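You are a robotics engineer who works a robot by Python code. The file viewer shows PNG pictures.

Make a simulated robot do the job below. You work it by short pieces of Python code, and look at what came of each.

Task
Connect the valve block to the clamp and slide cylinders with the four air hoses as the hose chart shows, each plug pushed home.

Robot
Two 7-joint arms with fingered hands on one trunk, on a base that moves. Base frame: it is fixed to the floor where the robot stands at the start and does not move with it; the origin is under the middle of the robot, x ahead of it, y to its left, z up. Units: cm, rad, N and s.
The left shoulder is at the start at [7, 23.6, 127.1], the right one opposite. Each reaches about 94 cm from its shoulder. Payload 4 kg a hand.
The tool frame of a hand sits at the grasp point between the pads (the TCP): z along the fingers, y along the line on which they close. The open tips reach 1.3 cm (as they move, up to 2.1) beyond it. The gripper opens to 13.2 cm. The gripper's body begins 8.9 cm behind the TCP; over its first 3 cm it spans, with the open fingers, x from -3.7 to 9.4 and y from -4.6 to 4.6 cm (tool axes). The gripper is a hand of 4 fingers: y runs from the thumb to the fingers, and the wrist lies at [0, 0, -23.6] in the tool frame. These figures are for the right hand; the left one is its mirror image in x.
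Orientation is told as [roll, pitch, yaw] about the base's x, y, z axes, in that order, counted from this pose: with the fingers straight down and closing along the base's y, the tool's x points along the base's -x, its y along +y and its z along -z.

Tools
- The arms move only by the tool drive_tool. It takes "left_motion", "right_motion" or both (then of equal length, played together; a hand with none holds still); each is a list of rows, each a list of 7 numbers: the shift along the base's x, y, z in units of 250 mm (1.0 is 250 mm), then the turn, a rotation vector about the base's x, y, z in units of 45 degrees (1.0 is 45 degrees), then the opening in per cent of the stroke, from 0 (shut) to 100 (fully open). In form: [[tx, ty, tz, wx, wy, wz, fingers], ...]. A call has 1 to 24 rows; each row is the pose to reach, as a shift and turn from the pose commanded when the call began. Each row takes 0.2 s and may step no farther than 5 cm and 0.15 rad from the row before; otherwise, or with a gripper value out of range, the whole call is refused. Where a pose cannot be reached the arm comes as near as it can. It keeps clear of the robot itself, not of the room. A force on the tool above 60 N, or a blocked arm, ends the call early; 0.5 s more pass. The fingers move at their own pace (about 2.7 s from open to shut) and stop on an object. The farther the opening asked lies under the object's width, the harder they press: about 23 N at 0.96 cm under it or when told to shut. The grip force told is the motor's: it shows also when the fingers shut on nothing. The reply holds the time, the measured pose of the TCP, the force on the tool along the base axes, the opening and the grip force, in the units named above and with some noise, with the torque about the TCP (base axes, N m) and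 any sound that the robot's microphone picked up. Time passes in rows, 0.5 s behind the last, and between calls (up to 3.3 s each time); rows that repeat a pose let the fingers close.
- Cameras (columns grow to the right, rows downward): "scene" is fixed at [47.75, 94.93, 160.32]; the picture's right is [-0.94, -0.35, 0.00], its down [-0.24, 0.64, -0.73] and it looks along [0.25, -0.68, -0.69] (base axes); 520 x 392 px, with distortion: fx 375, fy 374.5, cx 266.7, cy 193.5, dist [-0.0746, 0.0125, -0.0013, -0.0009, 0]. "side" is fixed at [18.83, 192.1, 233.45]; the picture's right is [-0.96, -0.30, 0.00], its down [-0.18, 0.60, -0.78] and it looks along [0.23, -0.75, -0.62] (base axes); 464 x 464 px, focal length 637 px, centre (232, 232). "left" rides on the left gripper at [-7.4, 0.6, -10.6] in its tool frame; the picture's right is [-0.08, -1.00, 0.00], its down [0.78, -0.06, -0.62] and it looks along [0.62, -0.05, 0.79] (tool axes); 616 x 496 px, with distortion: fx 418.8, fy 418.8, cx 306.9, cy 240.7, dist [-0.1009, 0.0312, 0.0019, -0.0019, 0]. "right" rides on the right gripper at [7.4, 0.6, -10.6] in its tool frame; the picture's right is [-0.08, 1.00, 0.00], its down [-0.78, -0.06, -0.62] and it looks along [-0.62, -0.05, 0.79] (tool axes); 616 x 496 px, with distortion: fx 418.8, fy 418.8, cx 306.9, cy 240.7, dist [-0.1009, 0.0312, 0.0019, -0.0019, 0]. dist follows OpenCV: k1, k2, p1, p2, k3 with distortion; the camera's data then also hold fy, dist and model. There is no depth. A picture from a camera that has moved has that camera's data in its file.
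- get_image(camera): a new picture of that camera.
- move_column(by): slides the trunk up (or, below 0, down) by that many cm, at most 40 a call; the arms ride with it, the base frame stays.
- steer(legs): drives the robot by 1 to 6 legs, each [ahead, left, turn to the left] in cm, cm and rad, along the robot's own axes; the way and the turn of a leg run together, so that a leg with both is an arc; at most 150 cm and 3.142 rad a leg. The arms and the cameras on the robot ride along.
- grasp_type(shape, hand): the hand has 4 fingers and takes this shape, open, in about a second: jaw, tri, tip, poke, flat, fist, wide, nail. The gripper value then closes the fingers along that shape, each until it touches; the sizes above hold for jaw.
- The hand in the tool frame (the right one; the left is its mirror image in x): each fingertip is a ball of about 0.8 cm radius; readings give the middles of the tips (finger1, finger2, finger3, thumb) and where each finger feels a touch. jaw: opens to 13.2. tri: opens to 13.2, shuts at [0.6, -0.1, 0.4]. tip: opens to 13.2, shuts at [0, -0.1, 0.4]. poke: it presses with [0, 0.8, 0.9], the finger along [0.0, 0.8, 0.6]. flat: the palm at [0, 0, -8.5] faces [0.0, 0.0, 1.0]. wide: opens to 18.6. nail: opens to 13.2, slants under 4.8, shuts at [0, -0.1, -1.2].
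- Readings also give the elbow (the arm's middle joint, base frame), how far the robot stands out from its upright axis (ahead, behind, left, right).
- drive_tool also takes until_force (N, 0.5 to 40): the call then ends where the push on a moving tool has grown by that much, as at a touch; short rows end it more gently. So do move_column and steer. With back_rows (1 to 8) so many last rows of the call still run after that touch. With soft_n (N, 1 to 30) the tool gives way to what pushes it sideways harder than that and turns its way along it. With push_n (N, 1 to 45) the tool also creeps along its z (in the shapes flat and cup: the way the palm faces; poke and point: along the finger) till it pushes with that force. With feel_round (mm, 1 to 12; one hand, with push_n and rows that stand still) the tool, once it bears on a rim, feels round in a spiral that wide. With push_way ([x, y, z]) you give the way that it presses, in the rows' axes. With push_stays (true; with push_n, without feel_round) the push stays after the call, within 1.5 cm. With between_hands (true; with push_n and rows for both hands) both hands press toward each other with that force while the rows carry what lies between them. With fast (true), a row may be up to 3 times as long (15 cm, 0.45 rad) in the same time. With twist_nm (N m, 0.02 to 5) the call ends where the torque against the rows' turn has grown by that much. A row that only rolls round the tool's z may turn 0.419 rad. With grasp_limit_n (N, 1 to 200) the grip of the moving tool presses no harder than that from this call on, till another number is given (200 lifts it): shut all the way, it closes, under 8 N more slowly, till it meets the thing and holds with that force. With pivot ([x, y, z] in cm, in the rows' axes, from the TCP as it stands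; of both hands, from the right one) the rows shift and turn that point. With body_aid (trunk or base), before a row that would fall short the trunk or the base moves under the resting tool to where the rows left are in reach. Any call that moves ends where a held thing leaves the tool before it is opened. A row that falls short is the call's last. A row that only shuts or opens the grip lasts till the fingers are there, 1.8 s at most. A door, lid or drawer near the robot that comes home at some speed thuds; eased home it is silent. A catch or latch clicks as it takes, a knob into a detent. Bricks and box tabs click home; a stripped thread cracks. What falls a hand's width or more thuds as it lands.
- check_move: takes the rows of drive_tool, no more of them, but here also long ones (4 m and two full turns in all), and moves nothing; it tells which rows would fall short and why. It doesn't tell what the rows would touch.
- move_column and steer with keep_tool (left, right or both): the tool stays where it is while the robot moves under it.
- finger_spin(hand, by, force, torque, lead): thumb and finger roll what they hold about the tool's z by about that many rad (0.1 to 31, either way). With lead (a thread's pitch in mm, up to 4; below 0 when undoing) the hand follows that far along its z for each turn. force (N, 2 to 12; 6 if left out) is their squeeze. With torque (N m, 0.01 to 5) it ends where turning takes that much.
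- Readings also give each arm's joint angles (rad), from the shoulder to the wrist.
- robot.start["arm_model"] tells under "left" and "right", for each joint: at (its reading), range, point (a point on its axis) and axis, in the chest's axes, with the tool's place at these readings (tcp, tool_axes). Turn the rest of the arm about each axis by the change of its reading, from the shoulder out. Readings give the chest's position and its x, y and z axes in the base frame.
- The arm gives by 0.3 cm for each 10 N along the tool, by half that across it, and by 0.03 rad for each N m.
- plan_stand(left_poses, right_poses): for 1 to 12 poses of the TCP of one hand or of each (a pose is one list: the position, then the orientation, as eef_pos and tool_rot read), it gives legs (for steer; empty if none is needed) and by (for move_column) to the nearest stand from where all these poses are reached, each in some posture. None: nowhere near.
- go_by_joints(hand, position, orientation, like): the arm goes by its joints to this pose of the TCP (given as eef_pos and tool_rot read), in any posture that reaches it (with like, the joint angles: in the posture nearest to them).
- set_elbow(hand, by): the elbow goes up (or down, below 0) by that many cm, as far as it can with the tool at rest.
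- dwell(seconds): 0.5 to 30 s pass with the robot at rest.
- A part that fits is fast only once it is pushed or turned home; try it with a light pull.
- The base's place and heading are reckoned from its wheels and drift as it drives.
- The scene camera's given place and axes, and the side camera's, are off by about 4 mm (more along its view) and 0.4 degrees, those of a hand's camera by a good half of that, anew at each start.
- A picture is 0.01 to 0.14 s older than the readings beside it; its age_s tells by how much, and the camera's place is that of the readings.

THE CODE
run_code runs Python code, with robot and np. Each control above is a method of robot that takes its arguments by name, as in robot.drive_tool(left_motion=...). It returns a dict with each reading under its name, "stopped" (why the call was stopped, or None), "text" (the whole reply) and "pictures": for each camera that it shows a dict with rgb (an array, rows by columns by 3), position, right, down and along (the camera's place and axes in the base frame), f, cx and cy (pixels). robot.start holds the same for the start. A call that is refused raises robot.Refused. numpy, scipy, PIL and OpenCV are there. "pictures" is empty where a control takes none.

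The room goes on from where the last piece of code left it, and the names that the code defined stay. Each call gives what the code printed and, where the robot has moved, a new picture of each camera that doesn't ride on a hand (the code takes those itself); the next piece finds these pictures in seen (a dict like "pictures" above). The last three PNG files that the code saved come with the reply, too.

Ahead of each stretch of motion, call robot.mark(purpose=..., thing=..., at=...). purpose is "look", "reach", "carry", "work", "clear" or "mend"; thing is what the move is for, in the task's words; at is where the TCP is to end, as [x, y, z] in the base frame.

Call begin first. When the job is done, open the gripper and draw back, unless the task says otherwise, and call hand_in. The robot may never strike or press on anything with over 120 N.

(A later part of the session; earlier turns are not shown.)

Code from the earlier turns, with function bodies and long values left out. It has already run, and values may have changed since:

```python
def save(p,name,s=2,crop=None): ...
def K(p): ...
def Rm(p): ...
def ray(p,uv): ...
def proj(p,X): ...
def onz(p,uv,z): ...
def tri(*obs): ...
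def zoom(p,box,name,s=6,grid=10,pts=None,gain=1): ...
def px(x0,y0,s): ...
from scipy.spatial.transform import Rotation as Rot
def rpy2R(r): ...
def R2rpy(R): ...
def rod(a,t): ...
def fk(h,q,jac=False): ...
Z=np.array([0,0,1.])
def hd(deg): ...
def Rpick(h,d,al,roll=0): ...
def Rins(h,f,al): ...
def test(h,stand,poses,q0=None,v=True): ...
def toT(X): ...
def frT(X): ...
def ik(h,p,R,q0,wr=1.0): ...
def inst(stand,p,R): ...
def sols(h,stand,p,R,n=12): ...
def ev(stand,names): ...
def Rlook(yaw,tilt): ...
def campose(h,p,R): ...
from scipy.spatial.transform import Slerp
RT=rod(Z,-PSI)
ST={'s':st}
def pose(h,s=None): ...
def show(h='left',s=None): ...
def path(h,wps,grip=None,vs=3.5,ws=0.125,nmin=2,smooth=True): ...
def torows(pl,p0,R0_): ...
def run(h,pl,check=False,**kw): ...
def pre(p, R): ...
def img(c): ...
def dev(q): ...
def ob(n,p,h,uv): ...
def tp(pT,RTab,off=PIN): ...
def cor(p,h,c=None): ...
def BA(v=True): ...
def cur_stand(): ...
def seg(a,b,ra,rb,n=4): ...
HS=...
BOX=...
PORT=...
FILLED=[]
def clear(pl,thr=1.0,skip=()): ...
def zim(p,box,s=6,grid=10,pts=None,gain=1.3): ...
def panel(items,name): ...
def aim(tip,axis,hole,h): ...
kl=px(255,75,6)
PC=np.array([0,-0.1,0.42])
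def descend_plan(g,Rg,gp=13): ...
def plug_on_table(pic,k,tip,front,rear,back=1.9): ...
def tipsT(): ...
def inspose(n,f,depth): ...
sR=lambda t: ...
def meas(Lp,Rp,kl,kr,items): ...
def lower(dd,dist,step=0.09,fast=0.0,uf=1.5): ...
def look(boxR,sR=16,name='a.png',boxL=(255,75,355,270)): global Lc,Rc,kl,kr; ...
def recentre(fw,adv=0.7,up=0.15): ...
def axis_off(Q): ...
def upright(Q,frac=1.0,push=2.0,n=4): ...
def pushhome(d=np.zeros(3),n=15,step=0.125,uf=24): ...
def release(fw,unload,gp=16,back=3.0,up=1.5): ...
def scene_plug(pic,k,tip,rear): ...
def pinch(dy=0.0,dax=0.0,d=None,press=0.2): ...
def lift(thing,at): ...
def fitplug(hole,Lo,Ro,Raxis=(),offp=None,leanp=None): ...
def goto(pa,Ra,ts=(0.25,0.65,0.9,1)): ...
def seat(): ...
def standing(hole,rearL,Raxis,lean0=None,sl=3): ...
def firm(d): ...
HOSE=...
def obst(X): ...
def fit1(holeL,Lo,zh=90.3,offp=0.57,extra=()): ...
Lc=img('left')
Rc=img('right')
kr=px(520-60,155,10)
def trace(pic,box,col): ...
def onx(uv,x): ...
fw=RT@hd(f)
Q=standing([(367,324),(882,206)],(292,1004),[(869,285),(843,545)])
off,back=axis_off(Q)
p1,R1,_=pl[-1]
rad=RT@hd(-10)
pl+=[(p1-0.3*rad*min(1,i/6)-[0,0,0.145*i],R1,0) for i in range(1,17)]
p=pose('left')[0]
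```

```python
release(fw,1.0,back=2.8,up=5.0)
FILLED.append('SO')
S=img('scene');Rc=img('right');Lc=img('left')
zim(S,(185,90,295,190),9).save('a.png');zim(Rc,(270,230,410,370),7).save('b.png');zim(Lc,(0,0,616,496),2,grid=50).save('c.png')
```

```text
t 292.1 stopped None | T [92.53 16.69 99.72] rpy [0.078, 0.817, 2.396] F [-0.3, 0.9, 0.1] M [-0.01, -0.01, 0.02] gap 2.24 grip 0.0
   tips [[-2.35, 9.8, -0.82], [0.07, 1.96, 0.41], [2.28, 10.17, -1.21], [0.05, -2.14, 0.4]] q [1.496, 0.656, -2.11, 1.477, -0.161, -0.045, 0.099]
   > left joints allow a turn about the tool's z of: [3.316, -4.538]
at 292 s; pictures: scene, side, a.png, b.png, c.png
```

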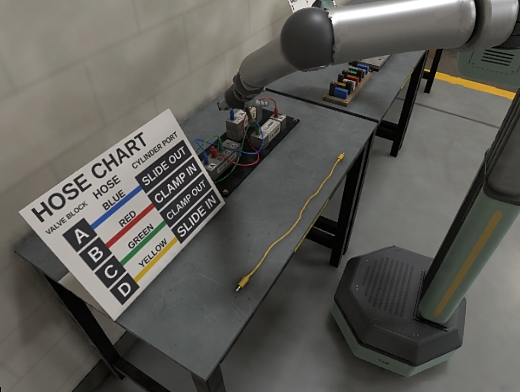

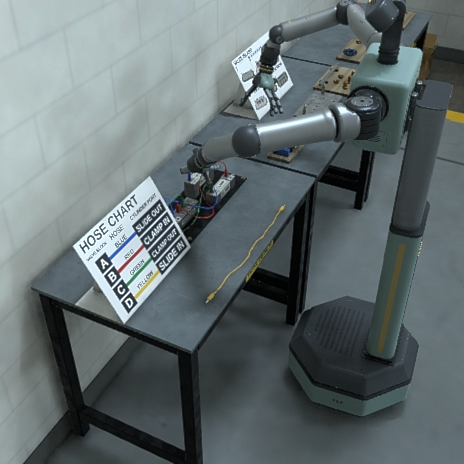

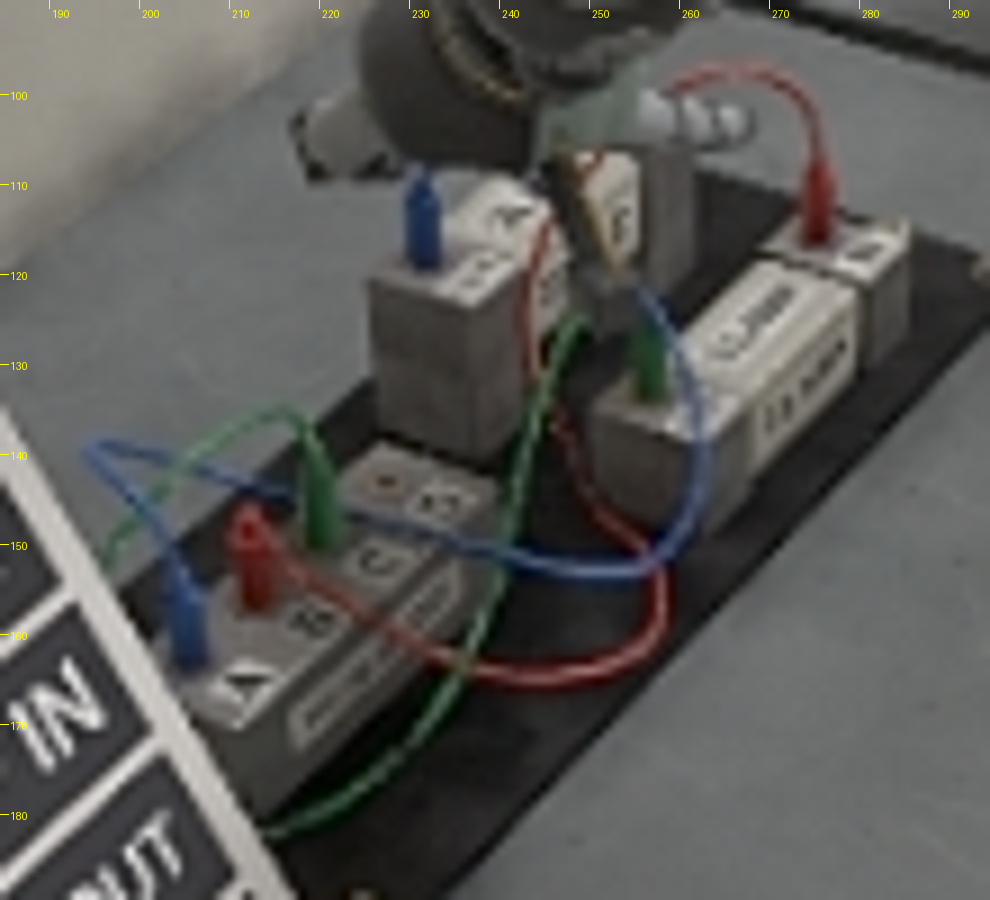

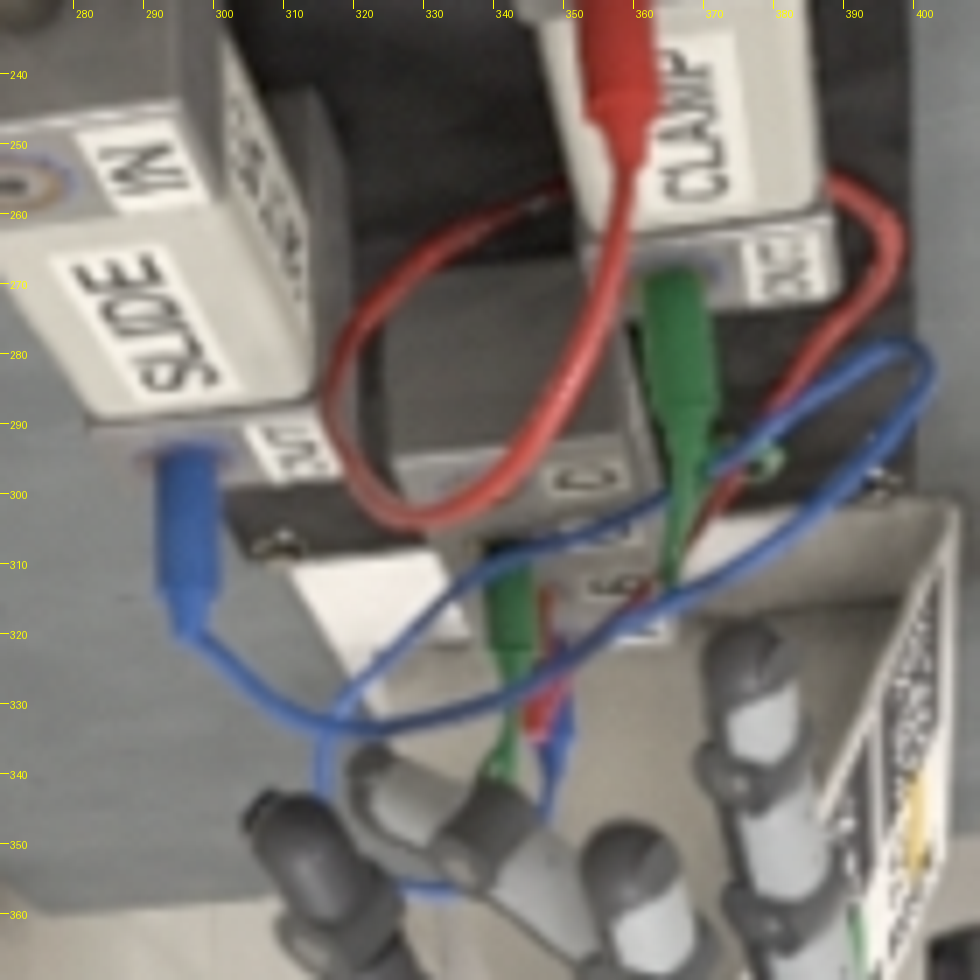

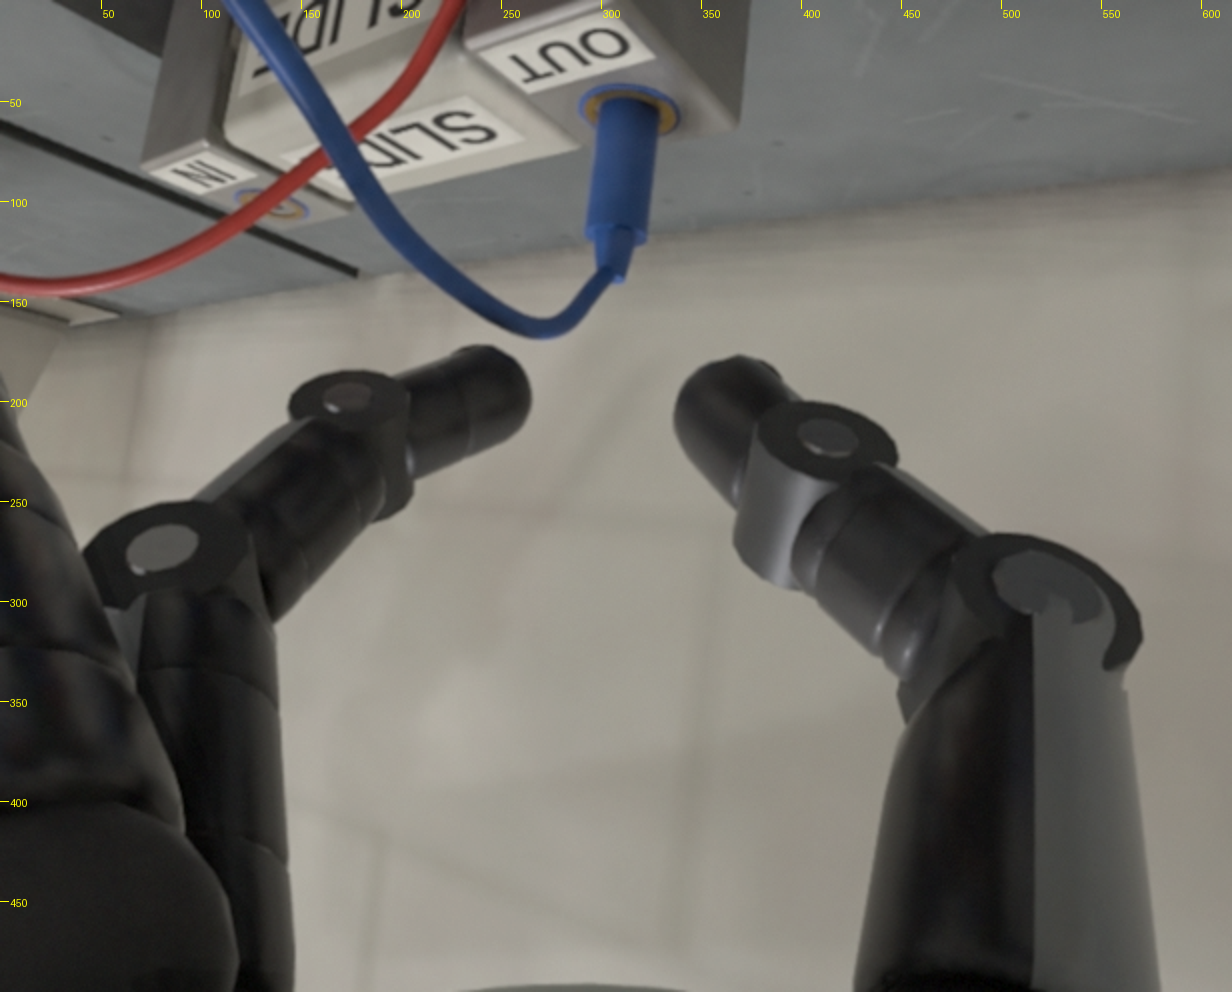

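```python
HOSE['bluehose']=np.array([[90.6,35.5,94.5],[91.5,35.5,97],[94,35,98],[95,32,95.5],[93,28,92],[90,26.3,91],[85,25,91],[81,22,91],[81,19,94],[86,17,96.5],[92,15.5,98.5],[95.3,14.3,97.6]])
HOSE['greenhose']=np.array([[90.8,28,94],[91.1,29.2,96.2],[91.5,31.5,97.1],[92,33.5,96.8],[92,37.5,94.8],[90.5,40,91],[88,40,87],[85,36,86],[84,30,87],[85,24,91],[85.3,19,95.5],[85.6,15.5,96],[85.7,14.4,94.5]])
soft=[(a,b) for a in HS for b in HOSE]
for f in (4,8,12,16,66,72):
    print('D',f,end=' ');clear([inspose('D',f,1.3)+(0,),inspose('D',f,0.3)+(0,)],1.2,skip=soft)
g,d=gy,dy_=np.array([60.2,61.28,86.1]),hd(89.5)
Rg=Rpick('left',d,52,-2)
ph,Rh=tp(g+[0,0,3.3],Rg,PC)
p0,R0=pose('left');sl=Slerp([0,1],Rot.from_matrix([R0,Rh]))
pl=path('left',[(frT([87,20,103]),sR(0.06)),(frT([72,37,102.5]),sR(0.45)),(frT([61.5,55,96.5]),sR(0.9)),(ph,Rh)],grip=14,vs=3.7,ws=0.13)
print(len(pl));clear(pl+descend_plan(g,Rg)[4:5],1.5);r=run('left',pl+descend_plan(g,Rg)[4:5],check=True)
print(BOX)
```

```text
D 4 clearance< 1.2 {('thumb', 'plugC'): (0.06, 0), ('idleC', 'plugCO'): (0.02, 1), ('idleN', 'slide'): (0.95, 0)}
D 8 clearance< 1.2 {('thumb', 'plugC'): (0.26, 0), ('idleC', 'plugCO'): (0.35, 1), ('idleN', 'slide'): (0.95, 0), ('idleN', 'plugSO'): (0.83, 0)}
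D 12 clearance< 1.2 {('thumb', 'plugC'): (0.47, 0), ('idleC', 'slide'): (0.82, 0), ('idleC', 'plugCO'): (0.84, 1), ('idleN', 'slide'): (0.95, 0), ('idleN', 'plugSO'): (0.31, 0)}
D 16 clearance< 1.2 {('thumb', 'plugC'): (0.64, 0), ('idleC', 'slide'): (0.18, 0), ('idleN', 'slide'): (0.95, 0), ('idleN', 'plugSO'): (-0.37, 0), ('idleC', 'plugCO'): (1.13, 1)}
D 66 clearance< 1.2 {('cam', 'plugCO'): (0.94, 0), ('idleC', 'slide'): (0.04, 0), ('idleC', 'plugSO'): (0.22, 1)}
D 72 clearance< 1.2 {('idleC', 'slide'): (0.53, 0), ('idleC', 'plugSO'): (0.42, 1)}
19
clearance< 1.5 {('finger', 'bluehose'): (1.14, 0), ('finger', 'table'): (0.66, 19), ('thumb', 'table'): (0.7, 19)}
every row is in reach
left fingertips at the last pose, as now bent (base frame): [[59.7, 52.5, 88.7], [67.5, 50.7, 86.3], [58.9, 49.5, 85.3], [71.4, 50.0, 86.5]]
{'table': ((55.4, -22, 80), (116, 84, 84.85)), 'plate': ((80.3, -7.3, 84), (98.5, 41, 85.45)), 'valve': ((87.3, 22.2, 85), (92.4, 38.3, 90.15)), 'clamp': ((82.4, 0.5, 85), (87.4, 16.4, 90.15)), 'slide': ((92.1, 0.5, 85), (97.1, 16.4, 92.75)), 'rod1': ((84.1, -3.5, 87), (85.6, 1, 88.6)), 'rod2': ((93.8, -3.5, 89.6), (95.3, 1, 91.2))}
at 292 s; pictures: scene, side
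```

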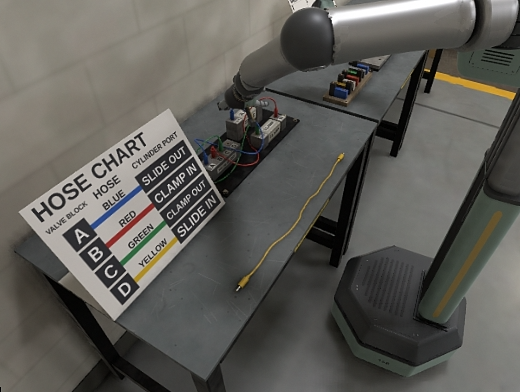

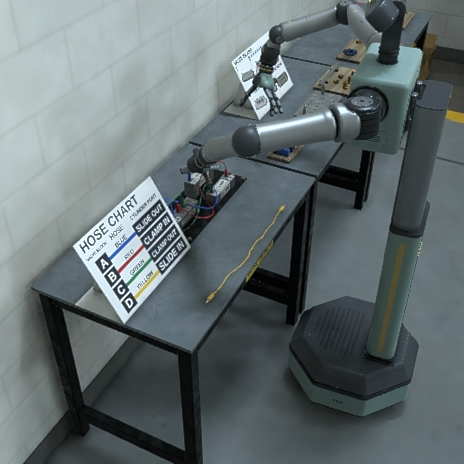

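```python
robot.mark(purpose='reach',thing='yellow hose plug',at=tp(g,Rg,PC)[0].tolist())
run('left',pl);show();tipsT()
Lp=img('left');zim(Lp,(250,140,370,300),6).save('a.png');zim(Lp,(0,0,616,496),2,grid=50).save('b.png')
Rc=img('right');zim(Rc,(270,230,410,370),7).save('c.png')
```

```text
t 297.2 stopped None | T [59.97 60.81 89.78] rpy [-0.064, -0.902, 1.445] F [0.3, 0.3, 0.4] M [-0.02, 0.03, -0.01] gap 1.78 grip 0.1
   tips [[-2.35, 9.8, -0.82], [-0.09, 1.68, 0.48], [2.25, 10.09, -0.95], [0.0, -1.84, 0.41]] q [1.344, 0.831, -2.339, 1.543, -1.311, -0.827, -0.602]
   > left joints allow a turn about the tool's z of: [2.443, -3.84]
[[50.09, 61.72, 91.74], [58.3, 61.26, 89.49], [49.91, 58.77, 88.2], [61.82, 61.11, 89.6]]
at 297 s; pictures: scene, side, a.png, b.png, c.png
```

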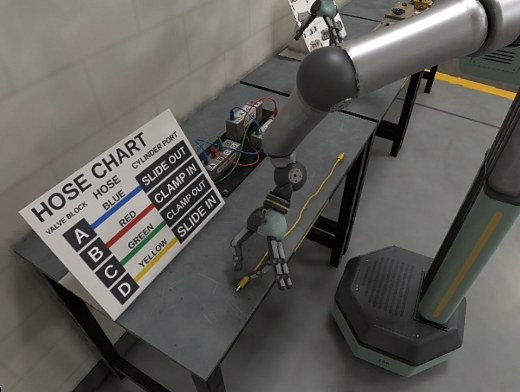

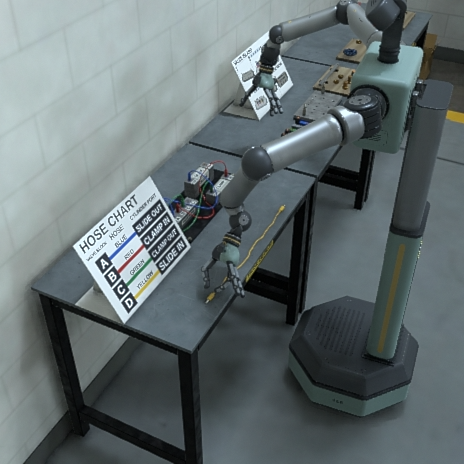

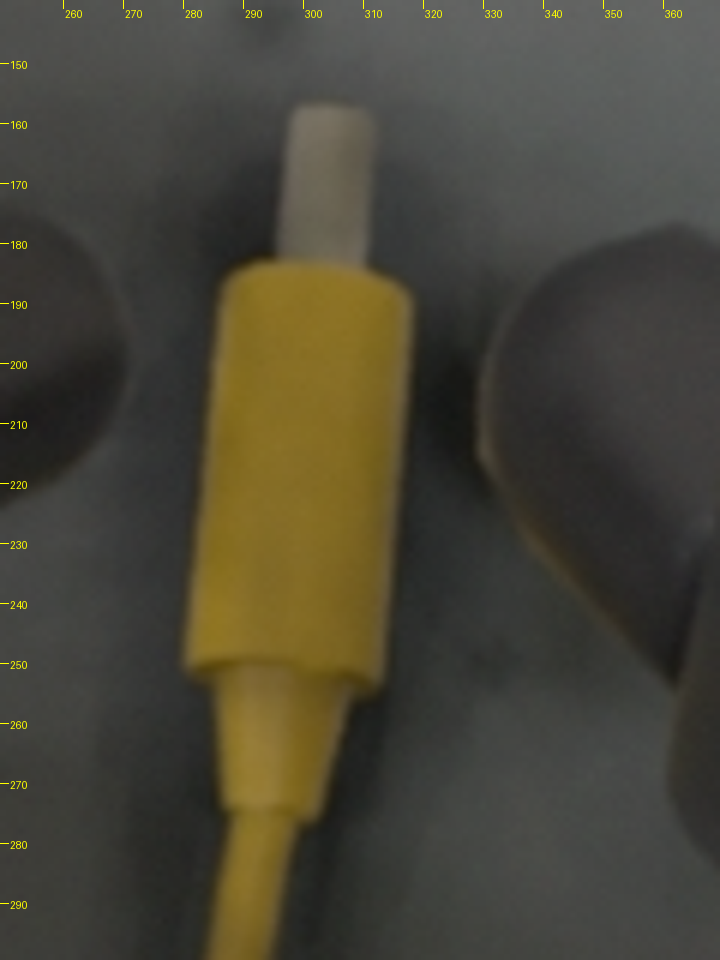

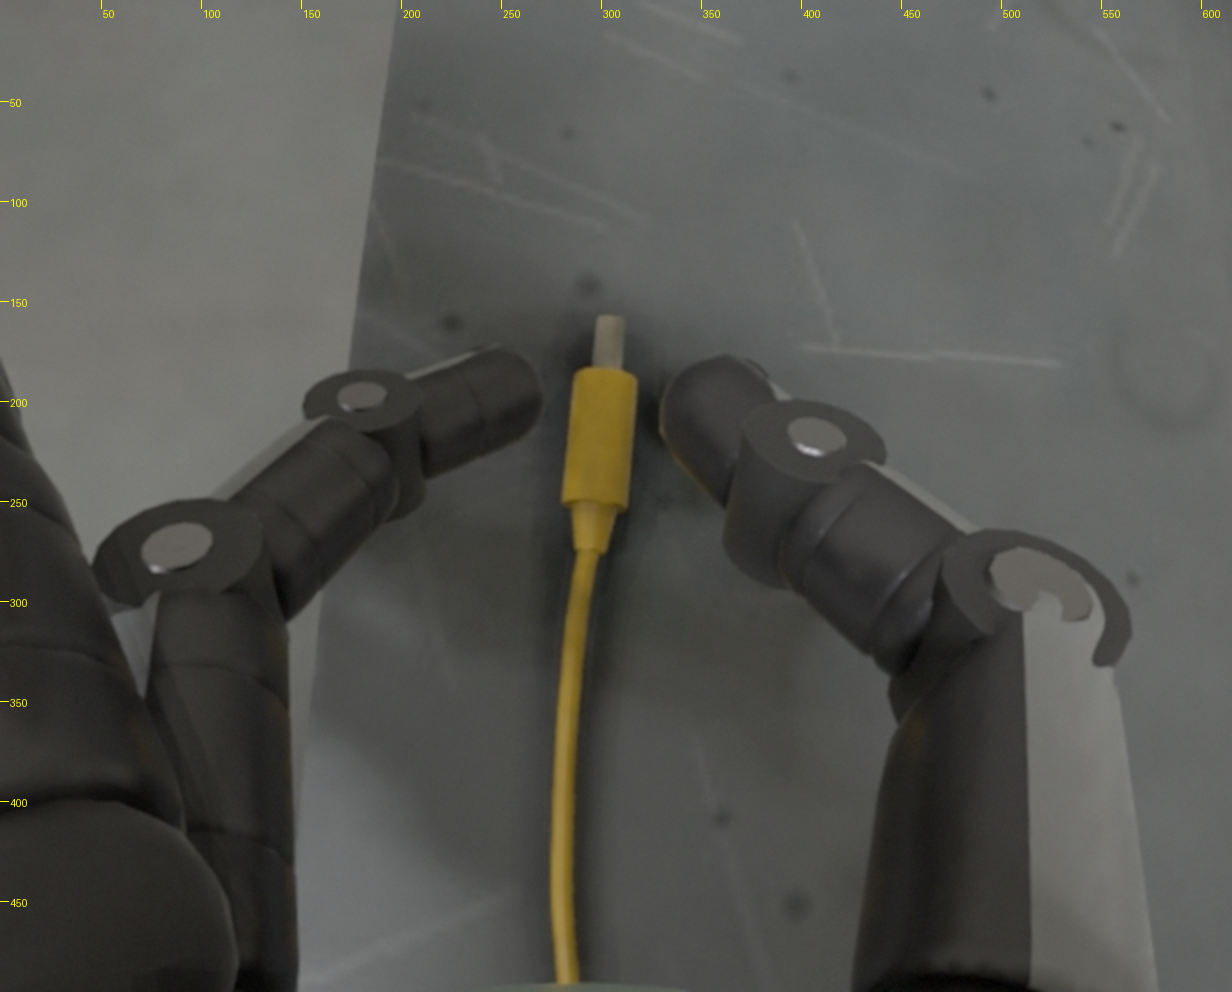

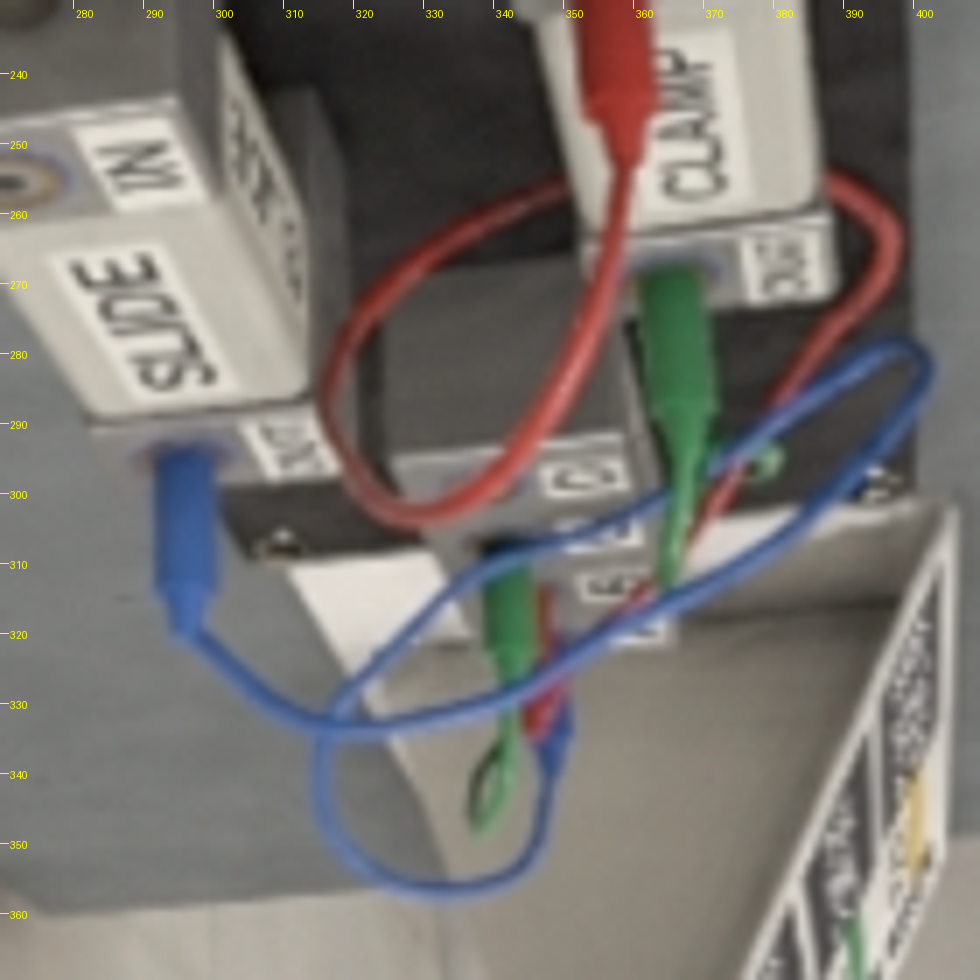

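```python
Rfree=Rc;Sfree=img('scene')
g,d=plug_on_table(Lp,px(250,140,6),(335,108),(319,284),(283,680),back=2.05)
Rg=Rpick('left',d,52,-2)
g2=g-0.15*np.r_[Rg[:2,1],0]
run('left',descend_plan(g2,Rg),until_force=4);show();tipsT()
Lp=img('left');zim(Lp,(200,100,420,300),5).save('a.png')
```

```text
tip [60.34 64.82 85.45] front [60.28 63.48 85.45] rear [60.15 60.68 85.45] len 4.15 ang 87.3 g [60.18 61.4  86.1 ]
t 300.4 stopped stopped in row 12 (left hand): the force on the tool changed by as much as was asked; the commanded pose now lies on the row's line, as far along as the tool got | T [60.3  61.02 86.41] rpy [-0.052, -0.912, 1.398] F [-0.3, -0.5, -0.2] M [0.01, 0.0, -0.02] gap 1.79 grip 0.1
   tips [[-2.35, 9.8, -0.82], [-0.09, 1.68, 0.48], [2.25, 10.09, -0.95], [0.0, -1.84, 0.41]] q [1.216, 0.829, -2.239, 1.449, -1.229, -0.901, -0.73]
   > left joints allow a turn about the tool's z of: [2.443, -6.283]
   > stopped in row 12 (left hand): the force on the tool changed by as much as was asked; the commanded pose now lies on the row's line, as far along as the tool got
[[50.48, 62.28, 88.46], [58.65, 61.53, 86.13], [50.16, 59.38, 84.89], [62.16, 61.25, 86.22]]
at 300 s; pictures: scene, side, a.png
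```

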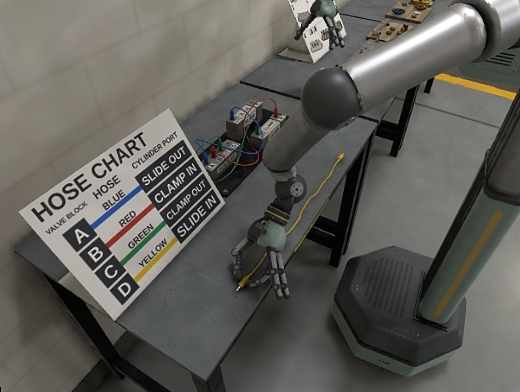

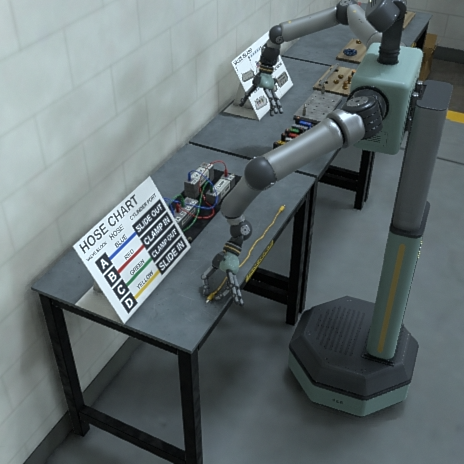

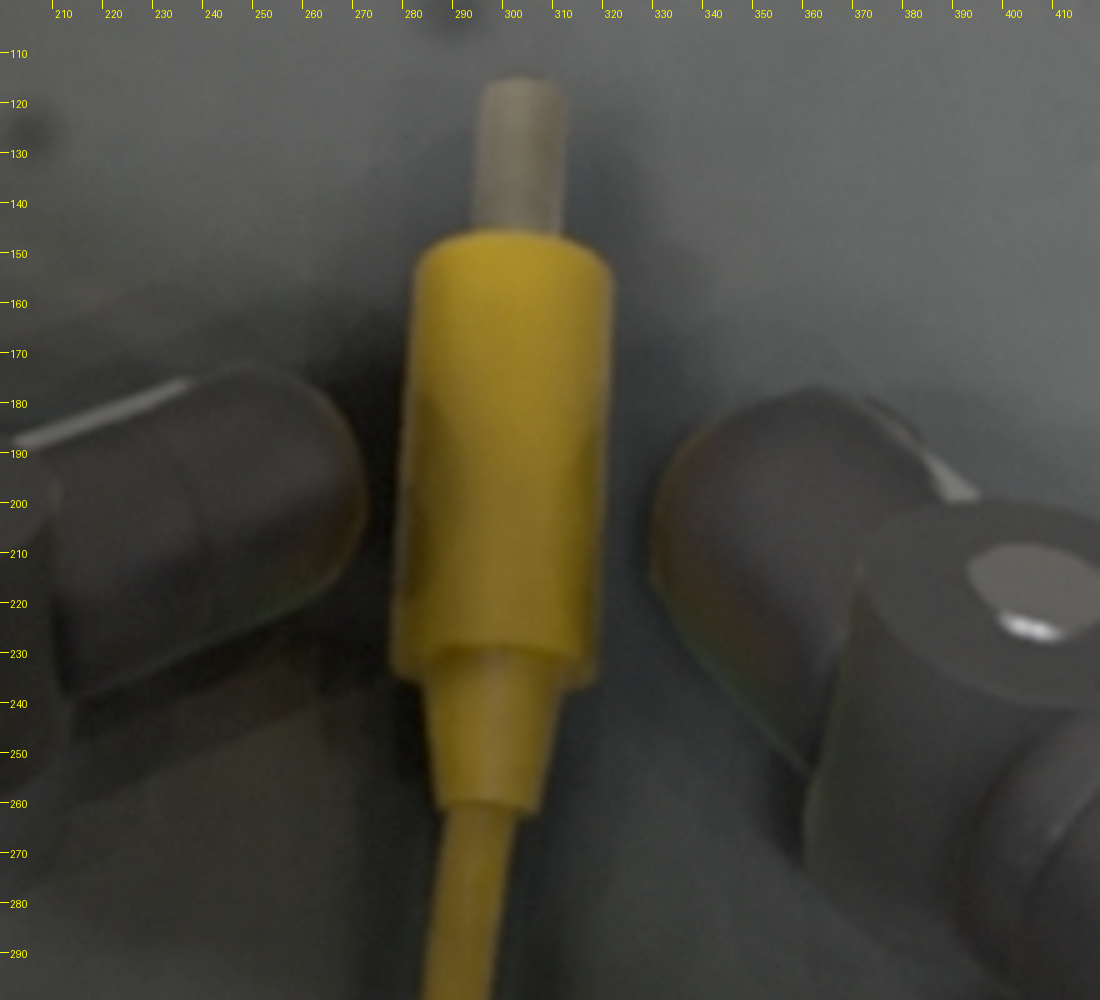

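```python
pinch(dy=0.05,press=0.3)
if ST['s']['left_finger_gap']>0.5:
    lift('yellow hose plug to port D',PORT['D']+[0,0,3.5])
Lp=img('left');zim(Lp,(200,100,420,300),5).save('a.png')
zim(Sfree,(185,90,295,190),9).save('b.png')
```

```text
t 302.0 stopped None | T [60.46 61.08 86.31] rpy [-0.067, -0.913, 1.408] F [2.9, -0.2, 7.0] M [0.01, -0.18, -0.02] gap 0.81 grip 5.4
   tips [[-2.33, 9.85, -0.92], [0.09, 1.15, 0.44], [2.31, 9.85, -0.88], [-0.01, -1.44, 0.44]] q [1.18, 0.853, -2.169, 1.443, -1.234, -0.941, -0.763]
   > left_mean force: [1.53, -0.95, 7.85]
   > left_touch: [-, [0.16, 0.67, 0.63], -, [0.52, -1.43, 1.35]]
   > right_mean force: [0.07, -0.12, -0.06]
   > left joints allow a turn about the tool's z of: [2.443, -6.283]
[[50.57, 62.27, 88.31], [59.34, 61.43, 85.92], [50.58, 59.46, 84.62], [61.92, 61.36, 86.11]]
t 303.5 stopped None | T [60.26 61.08 88.44] rpy [-0.054, -0.91, 1.397] F [-0.6, 0.8, -1.0] M [0.02, -0.01, 0.05] gap 0.73 grip 3.2
   tips [[-2.34, 9.08, -0.26], [0.01, 1.22, 0.59], [2.29, 8.99, -0.32], [0.0, -1.37, 0.39]] q [1.222, 0.892, -2.154, 1.513, -1.311, -0.944, -0.733]
   > left_touch: [-, [0.23, 0.62, 0.7], -, [0.19, -0.57, 0.53]]
   > left joints allow a turn about the tool's z of: [2.443, -6.283]
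at 304 s; pictures: scene, side, a.png, b.png
```

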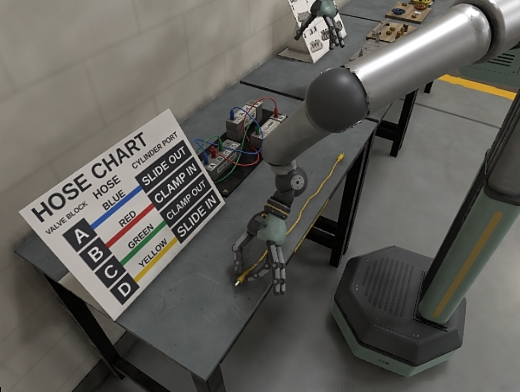

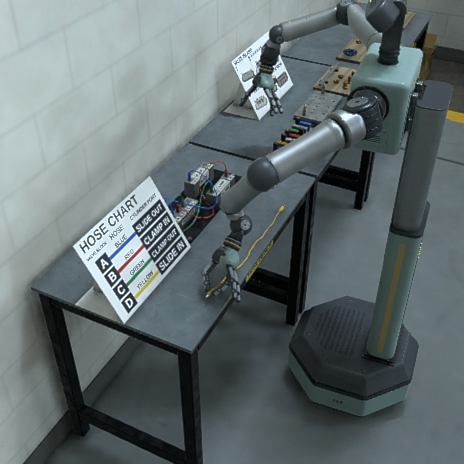

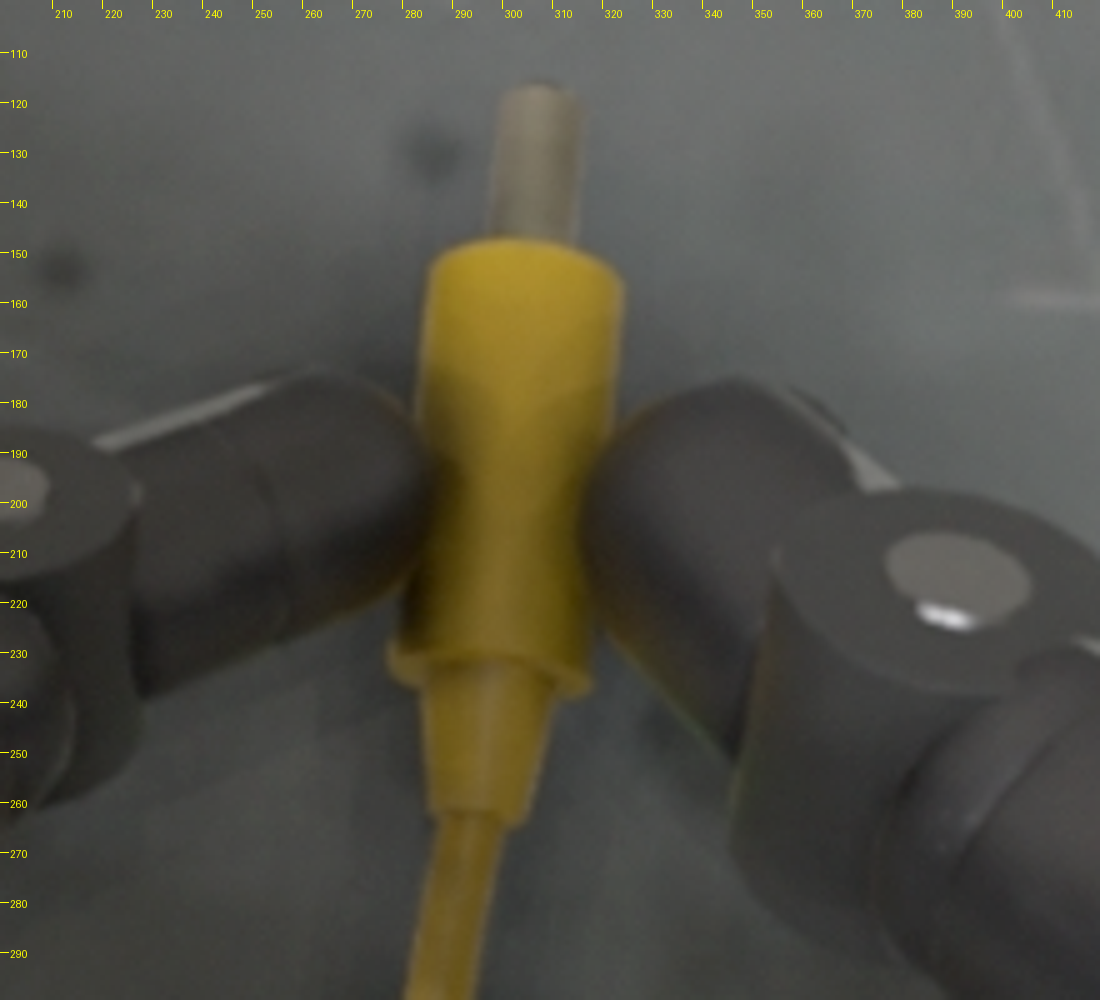

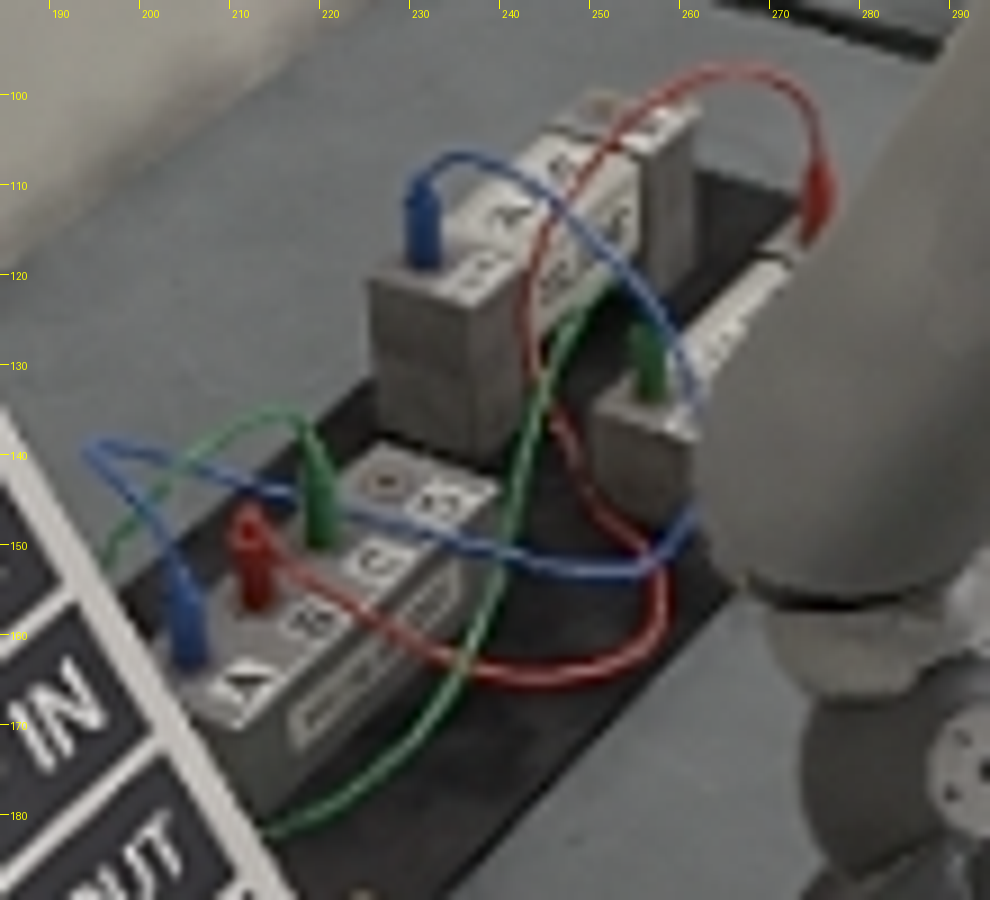

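```python
cs,cr=cor(Sfree,'scene'),cor(Rfree,'right');ks=px(185,90,9);kr=px(270,230,7)
dS=np.array(ks(385,482))-proj(cs,frT(PORT['D']));dR_=np.array(kr(186,460))-proj(cr,frT(PORT['SO']));print(dS,dR_)
def tri_poly(sp,rp,zr=(85,101)):
    poly=np.array([kr(*q) for q in rp])-dR_;D=np.vstack([np.linspace(poly[i],poly[i+1],25) for i in range(len(poly)-1)]);out=[]
    for q in sp:
        uv=np.array(ks(*q))-dS
        best=min((np.linalg.norm(D-proj(cr,onz(cs,uv,z)),axis=1).min(),z) for z in np.arange(*zr,0.1))
        out.append(toT(onz(cs,uv,best[1])));print(q,round(best[0],1),out[-1])
    return np.array(out)
B1=tri_poly([(440,163),(470,158),(510,177),(555,208),(610,260),(660,320),(690,380),(703,440)],[(187,630),(240,678),(300,718),(360,728),(450,712),(520,690),(600,642),(680,598),(790,535),(870,455),(925,385)])
B2=tri_poly([(690,520),(650,567),(590,572),(510,553),(440,535),(370,517),(280,492),(200,467),(130,448)],[(925,385),(925,360),(895,345),(830,382),(750,445),(680,492),(600,528),(500,560),(450,592),(380,665),(330,730),(320,790)])
R1=tri_poly([(815,130),(785,85),(730,68),(660,100),(600,160),(550,220),(527,290),(535,370),(565,435),(600,510)],[(630,170),(615,260),(575,360),(520,460),(470,505),(420,518),(370,495),(330,430),(340,360),(400,275),(480,222),(560,190)])
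G1=tri_poly([(600,300),(565,345),(535,420),(515,500)],[(690,470),(680,520),(668,595),(690,560),(720,500),(770,460)])
```

```text
[-0.53 -0.15] [ 1.74 -0.01]
(440, 163) 0.2 [93.54 15.39 97.8 ]
(470, 158) 0.1 [92.4  15.14 98.2 ]
(510, 177) 0.4 [90.65 15.27 98.  ]
(555, 208) 0.2 [88.71 15.44 97.4 ]
(610, 260) 0.4 [86.29 15.78 96.2 ]
(660, 320) 0.3 [83.94 16.37 94.8 ]
(690, 380) 0.5 [82.38 17.02 93.2 ]
(703, 440) 0.3 [81.26 18.09 91.7 ]
(690, 520) 1.9 [80.55 20.25 89.9 ]
(650, 567) 0.1 [81.01 22.23 89.  ]
(590, 572) 0.4 [82.67 23.49 89.  ]
(510, 553) 0.2 [84.99 24.9  89.9 ]
(440, 535) 0.3 [87.18 25.87 90.5 ]
(370, 517) 0.3 [89.54 26.61 90.9 ]
(280, 492) 0.4 [92.39 27.79 91.7 ]
(200, 467) 0.2 [94.46 29.34 93.  ]
(130, 448) 0.3 [95.76 31.21 94.5 ]
(815, 130) 0.3 [85.82  1.76 94.4 ]
(785, 85) 0.2 [87.79  0.58 95.2 ]
(730, 68) 0.4 [89.65  1.55 95.9 ]
(660, 100) 0.1 [90.83  4.78 95.8 ]
(600, 160) 0.2 [91.44  8.17 94.8 ]
(550, 220) 0.1 [91.91 11.01 93.6 ]
(527, 290) 0.2 [91.87 12.84 91.6 ]
(535, 370) 0.1 [88.7  17.28 91.7 ]
(565, 435) 0.1 [87.45 17.44 89.4 ]
(600, 510) 0.9 [86.27 17.16 86.3 ]
(600, 300) 0.0 [86.1  16.82 95.2 ]
(565, 345) 0.4 [86.26 18.92 94.5 ]
(535, 420) 0.4 [86.21 21.11 92.7 ]
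(515, 500) 0.1 [85.39 23.81 91.3 ]
at 304 s; pictures: none, as the robot has not moved
```

```python
HOSE['bluehose']=np.vstack([[[95.3,14.3,96.8]],B1,B2,[[94,35,98],[91.5,35.5,97],[90.6,35.5,94.5]]])
HOSE['redhose']=np.vstack([R1[:1],[[87,2.5,96.5]],R1[2:7],[[90,16,88],[86.3,17.2,86.3],[81,21,86.5],[84,26,88],[88.5,29.5,91],[90.6,31.6,94]]])
HOSE['greenhose']=np.vstack([HOSE['greenhose'][:9],G1[::-1],[[85.7,14.4,94.5]]])
for f in (11,78,82,86,90,95):
    print('D',f,end=' ');clear([inspose('D',f,1.3)+(0,),inspose('D',f,0.3)+(0,),inspose('D',f,-1.3)+(0,)],1.0)
f=86;fw=RT@hd(f);lf=np.cross(Z,fw)
pi_,Ri=inspose('D',f,-1.3)
p0,R0=pose('left');Rm1=RT@Rins('left',hd(-30),72)
sl=Slerp([0,1],Rot.from_matrix([R0,Rm1]))
wps=[(frT([63.5,58,94]),sR(0.2)),(frT([71,48,100]),sR(0.75)),(frT([76,41,102.5]),Rm1),(frT([82,32,103.5]),RT@Rins('left',hd(20),60)),(frT([87.5,25.5,103]),RT@Rins('left',hd(62),53)),(pi_+frT([-0.3,-0.2,4.2]),Ri)]
pl=path('left',wps,grip=0,vs=2.4,ws=0.115)
pl2=[(pi_+frT(v),Ri,0) for v in ([-0.2,-0.15,3.4],[-0.1,-0.1,2.3],[0,0,1.2],[0,0,0.4],[0,0,0])]
print(len(pl));clear(pl,2.0);r=run('left',pl+pl2,check=True)
```

```text
D 11 clearance< 1.0 {('thumb', 'plugC'): (0.41, 0), ('thumb', 'greenhose'): (0.95, 0), ('idleC', 'slide'): (0.99, 0), ('idleC', 'plugCO'): (0.7, 1), ('idleC', 'redhose'): (0.74, 0), ('idleC', 'greenhose'): (-0.85, 0), ('idleC', 'bluehose'): (-0.85, 2), ('idleN', 'slide'): (0.95, 0), ('idleN', 'plugSO'): (0.48, 0), ('idleN', 'bluehose'): (-0.8, 2)}
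D 78 clearance< 1.0 {('palm', 'bluehose'): (-0.13, 0), ('idleC', 'bluehose'): (-0.76, 1), ('idleC', 'plugSO'): (0.73, 1)}
D 82 clearance< 1.0 {('palm', 'bluehose'): (-0.19, 0), ('cam', 'redhose'): (0.81, 0), ('idleC', 'bluehose'): (-0.74, 1), ('idleC', 'plugSO'): (0.84, 1)}
D 86 clearance< 1.0 {('palm', 'bluehose'): (-0.25, 0), ('cam', 'redhose'): (0.26, 0), ('idleC', 'bluehose'): (-0.62, 1), ('idleC', 'plugSO'): (0.96, 1)}
D 90 clearance< 1.0 {('thumb', 'greenhose'): (0.87, 0), ('palm', 'bluehose'): (-0.28, 0), ('cam', 'redhose'): (-0.03, 0), ('idleC', 'bluehose'): (-0.42, 0)}
D 95 clearance< 1.0 {('thumb', 'greenhose'): (0.66, 0), ('palm', 'bluehose'): (-0.17, 0), ('cam', 'redhose'): (0.11, 0), ('idleC', 'bluehose'): (-0.25, 0)}
34
clearance< 2.0 {}
every row is in reach
left fingertips at the last pose, as now bent (base frame): [[101.7, 3.7, 93.9], [94.5, 7.8, 94.8], [102.4, 7.2, 96.9], [92.0, 8.3, 94.8]]
at 304 s; pictures: scene, side
```

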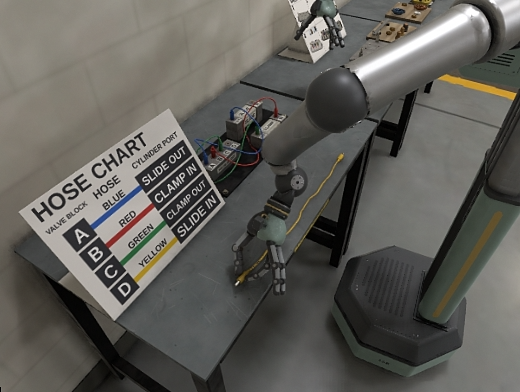

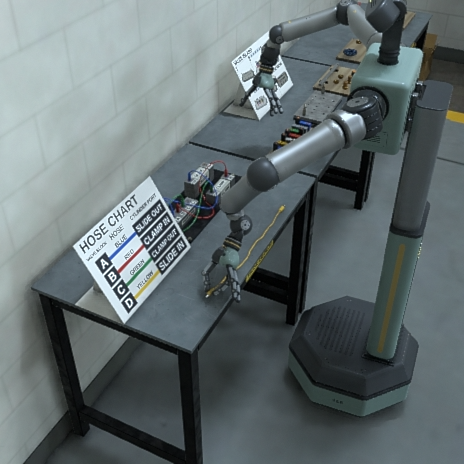

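```python
wps=[(frT([64,58.7,94]),sR(0.2)),(frT([72,49.5,100.5]),sR(0.75)),(frT([77,42.5,103]),Rm1),(frT([83,33.5,103.5]),RT@Rins('left',hd(20),60)),(frT([88,26,103]),RT@Rins('left',hd(62),53)),(pi_+frT([-0.3,-0.2,4.2]),Ri)]
pl=path('left',wps,grip=0,vs=2.4,ws=0.115)
clear(pl,2.0)
run('left',pl);show()
Lc=img('left');L1=Lc;zim(Lc,(0,0,616,496),2,grid=50).save('a.png')
S=img('scene');zim(S,(170,70,370,230),5).save('b.png')
```

```text
clearance< 2.0 {}
t 311.7 stopped None | T [ 90.07  23.48 100.23] rpy [0.003, 0.687, -1.908] F [0.1, -0.3, -0.3] M [0.0, 0.0, -0.02] gap 0.64 grip 2.8
   tips [[-2.27, 9.13, -0.43], [0.01, 1.22, 0.59], [2.32, 9.05, -0.29], [0.06, -1.28, 0.42]] q [1.349, -0.347, -2.424, 0.208, -1.44, 0.061, 1.991]
   > left_touch: [-, [0.22, 0.71, 0.54], -, [0.25, -0.61, 0.7]]
   > left hand out of reach, approached as far as the arm can: row 16 (row 16: joint 3, 5 at its end (1 is at the shoulder); short by 0.6 cm and 0.052 rad)
   > left joints allow a turn about the tool's z of: [5.061, -1.047]
at 312 s; pictures: scene, side, a.png, b.png
```

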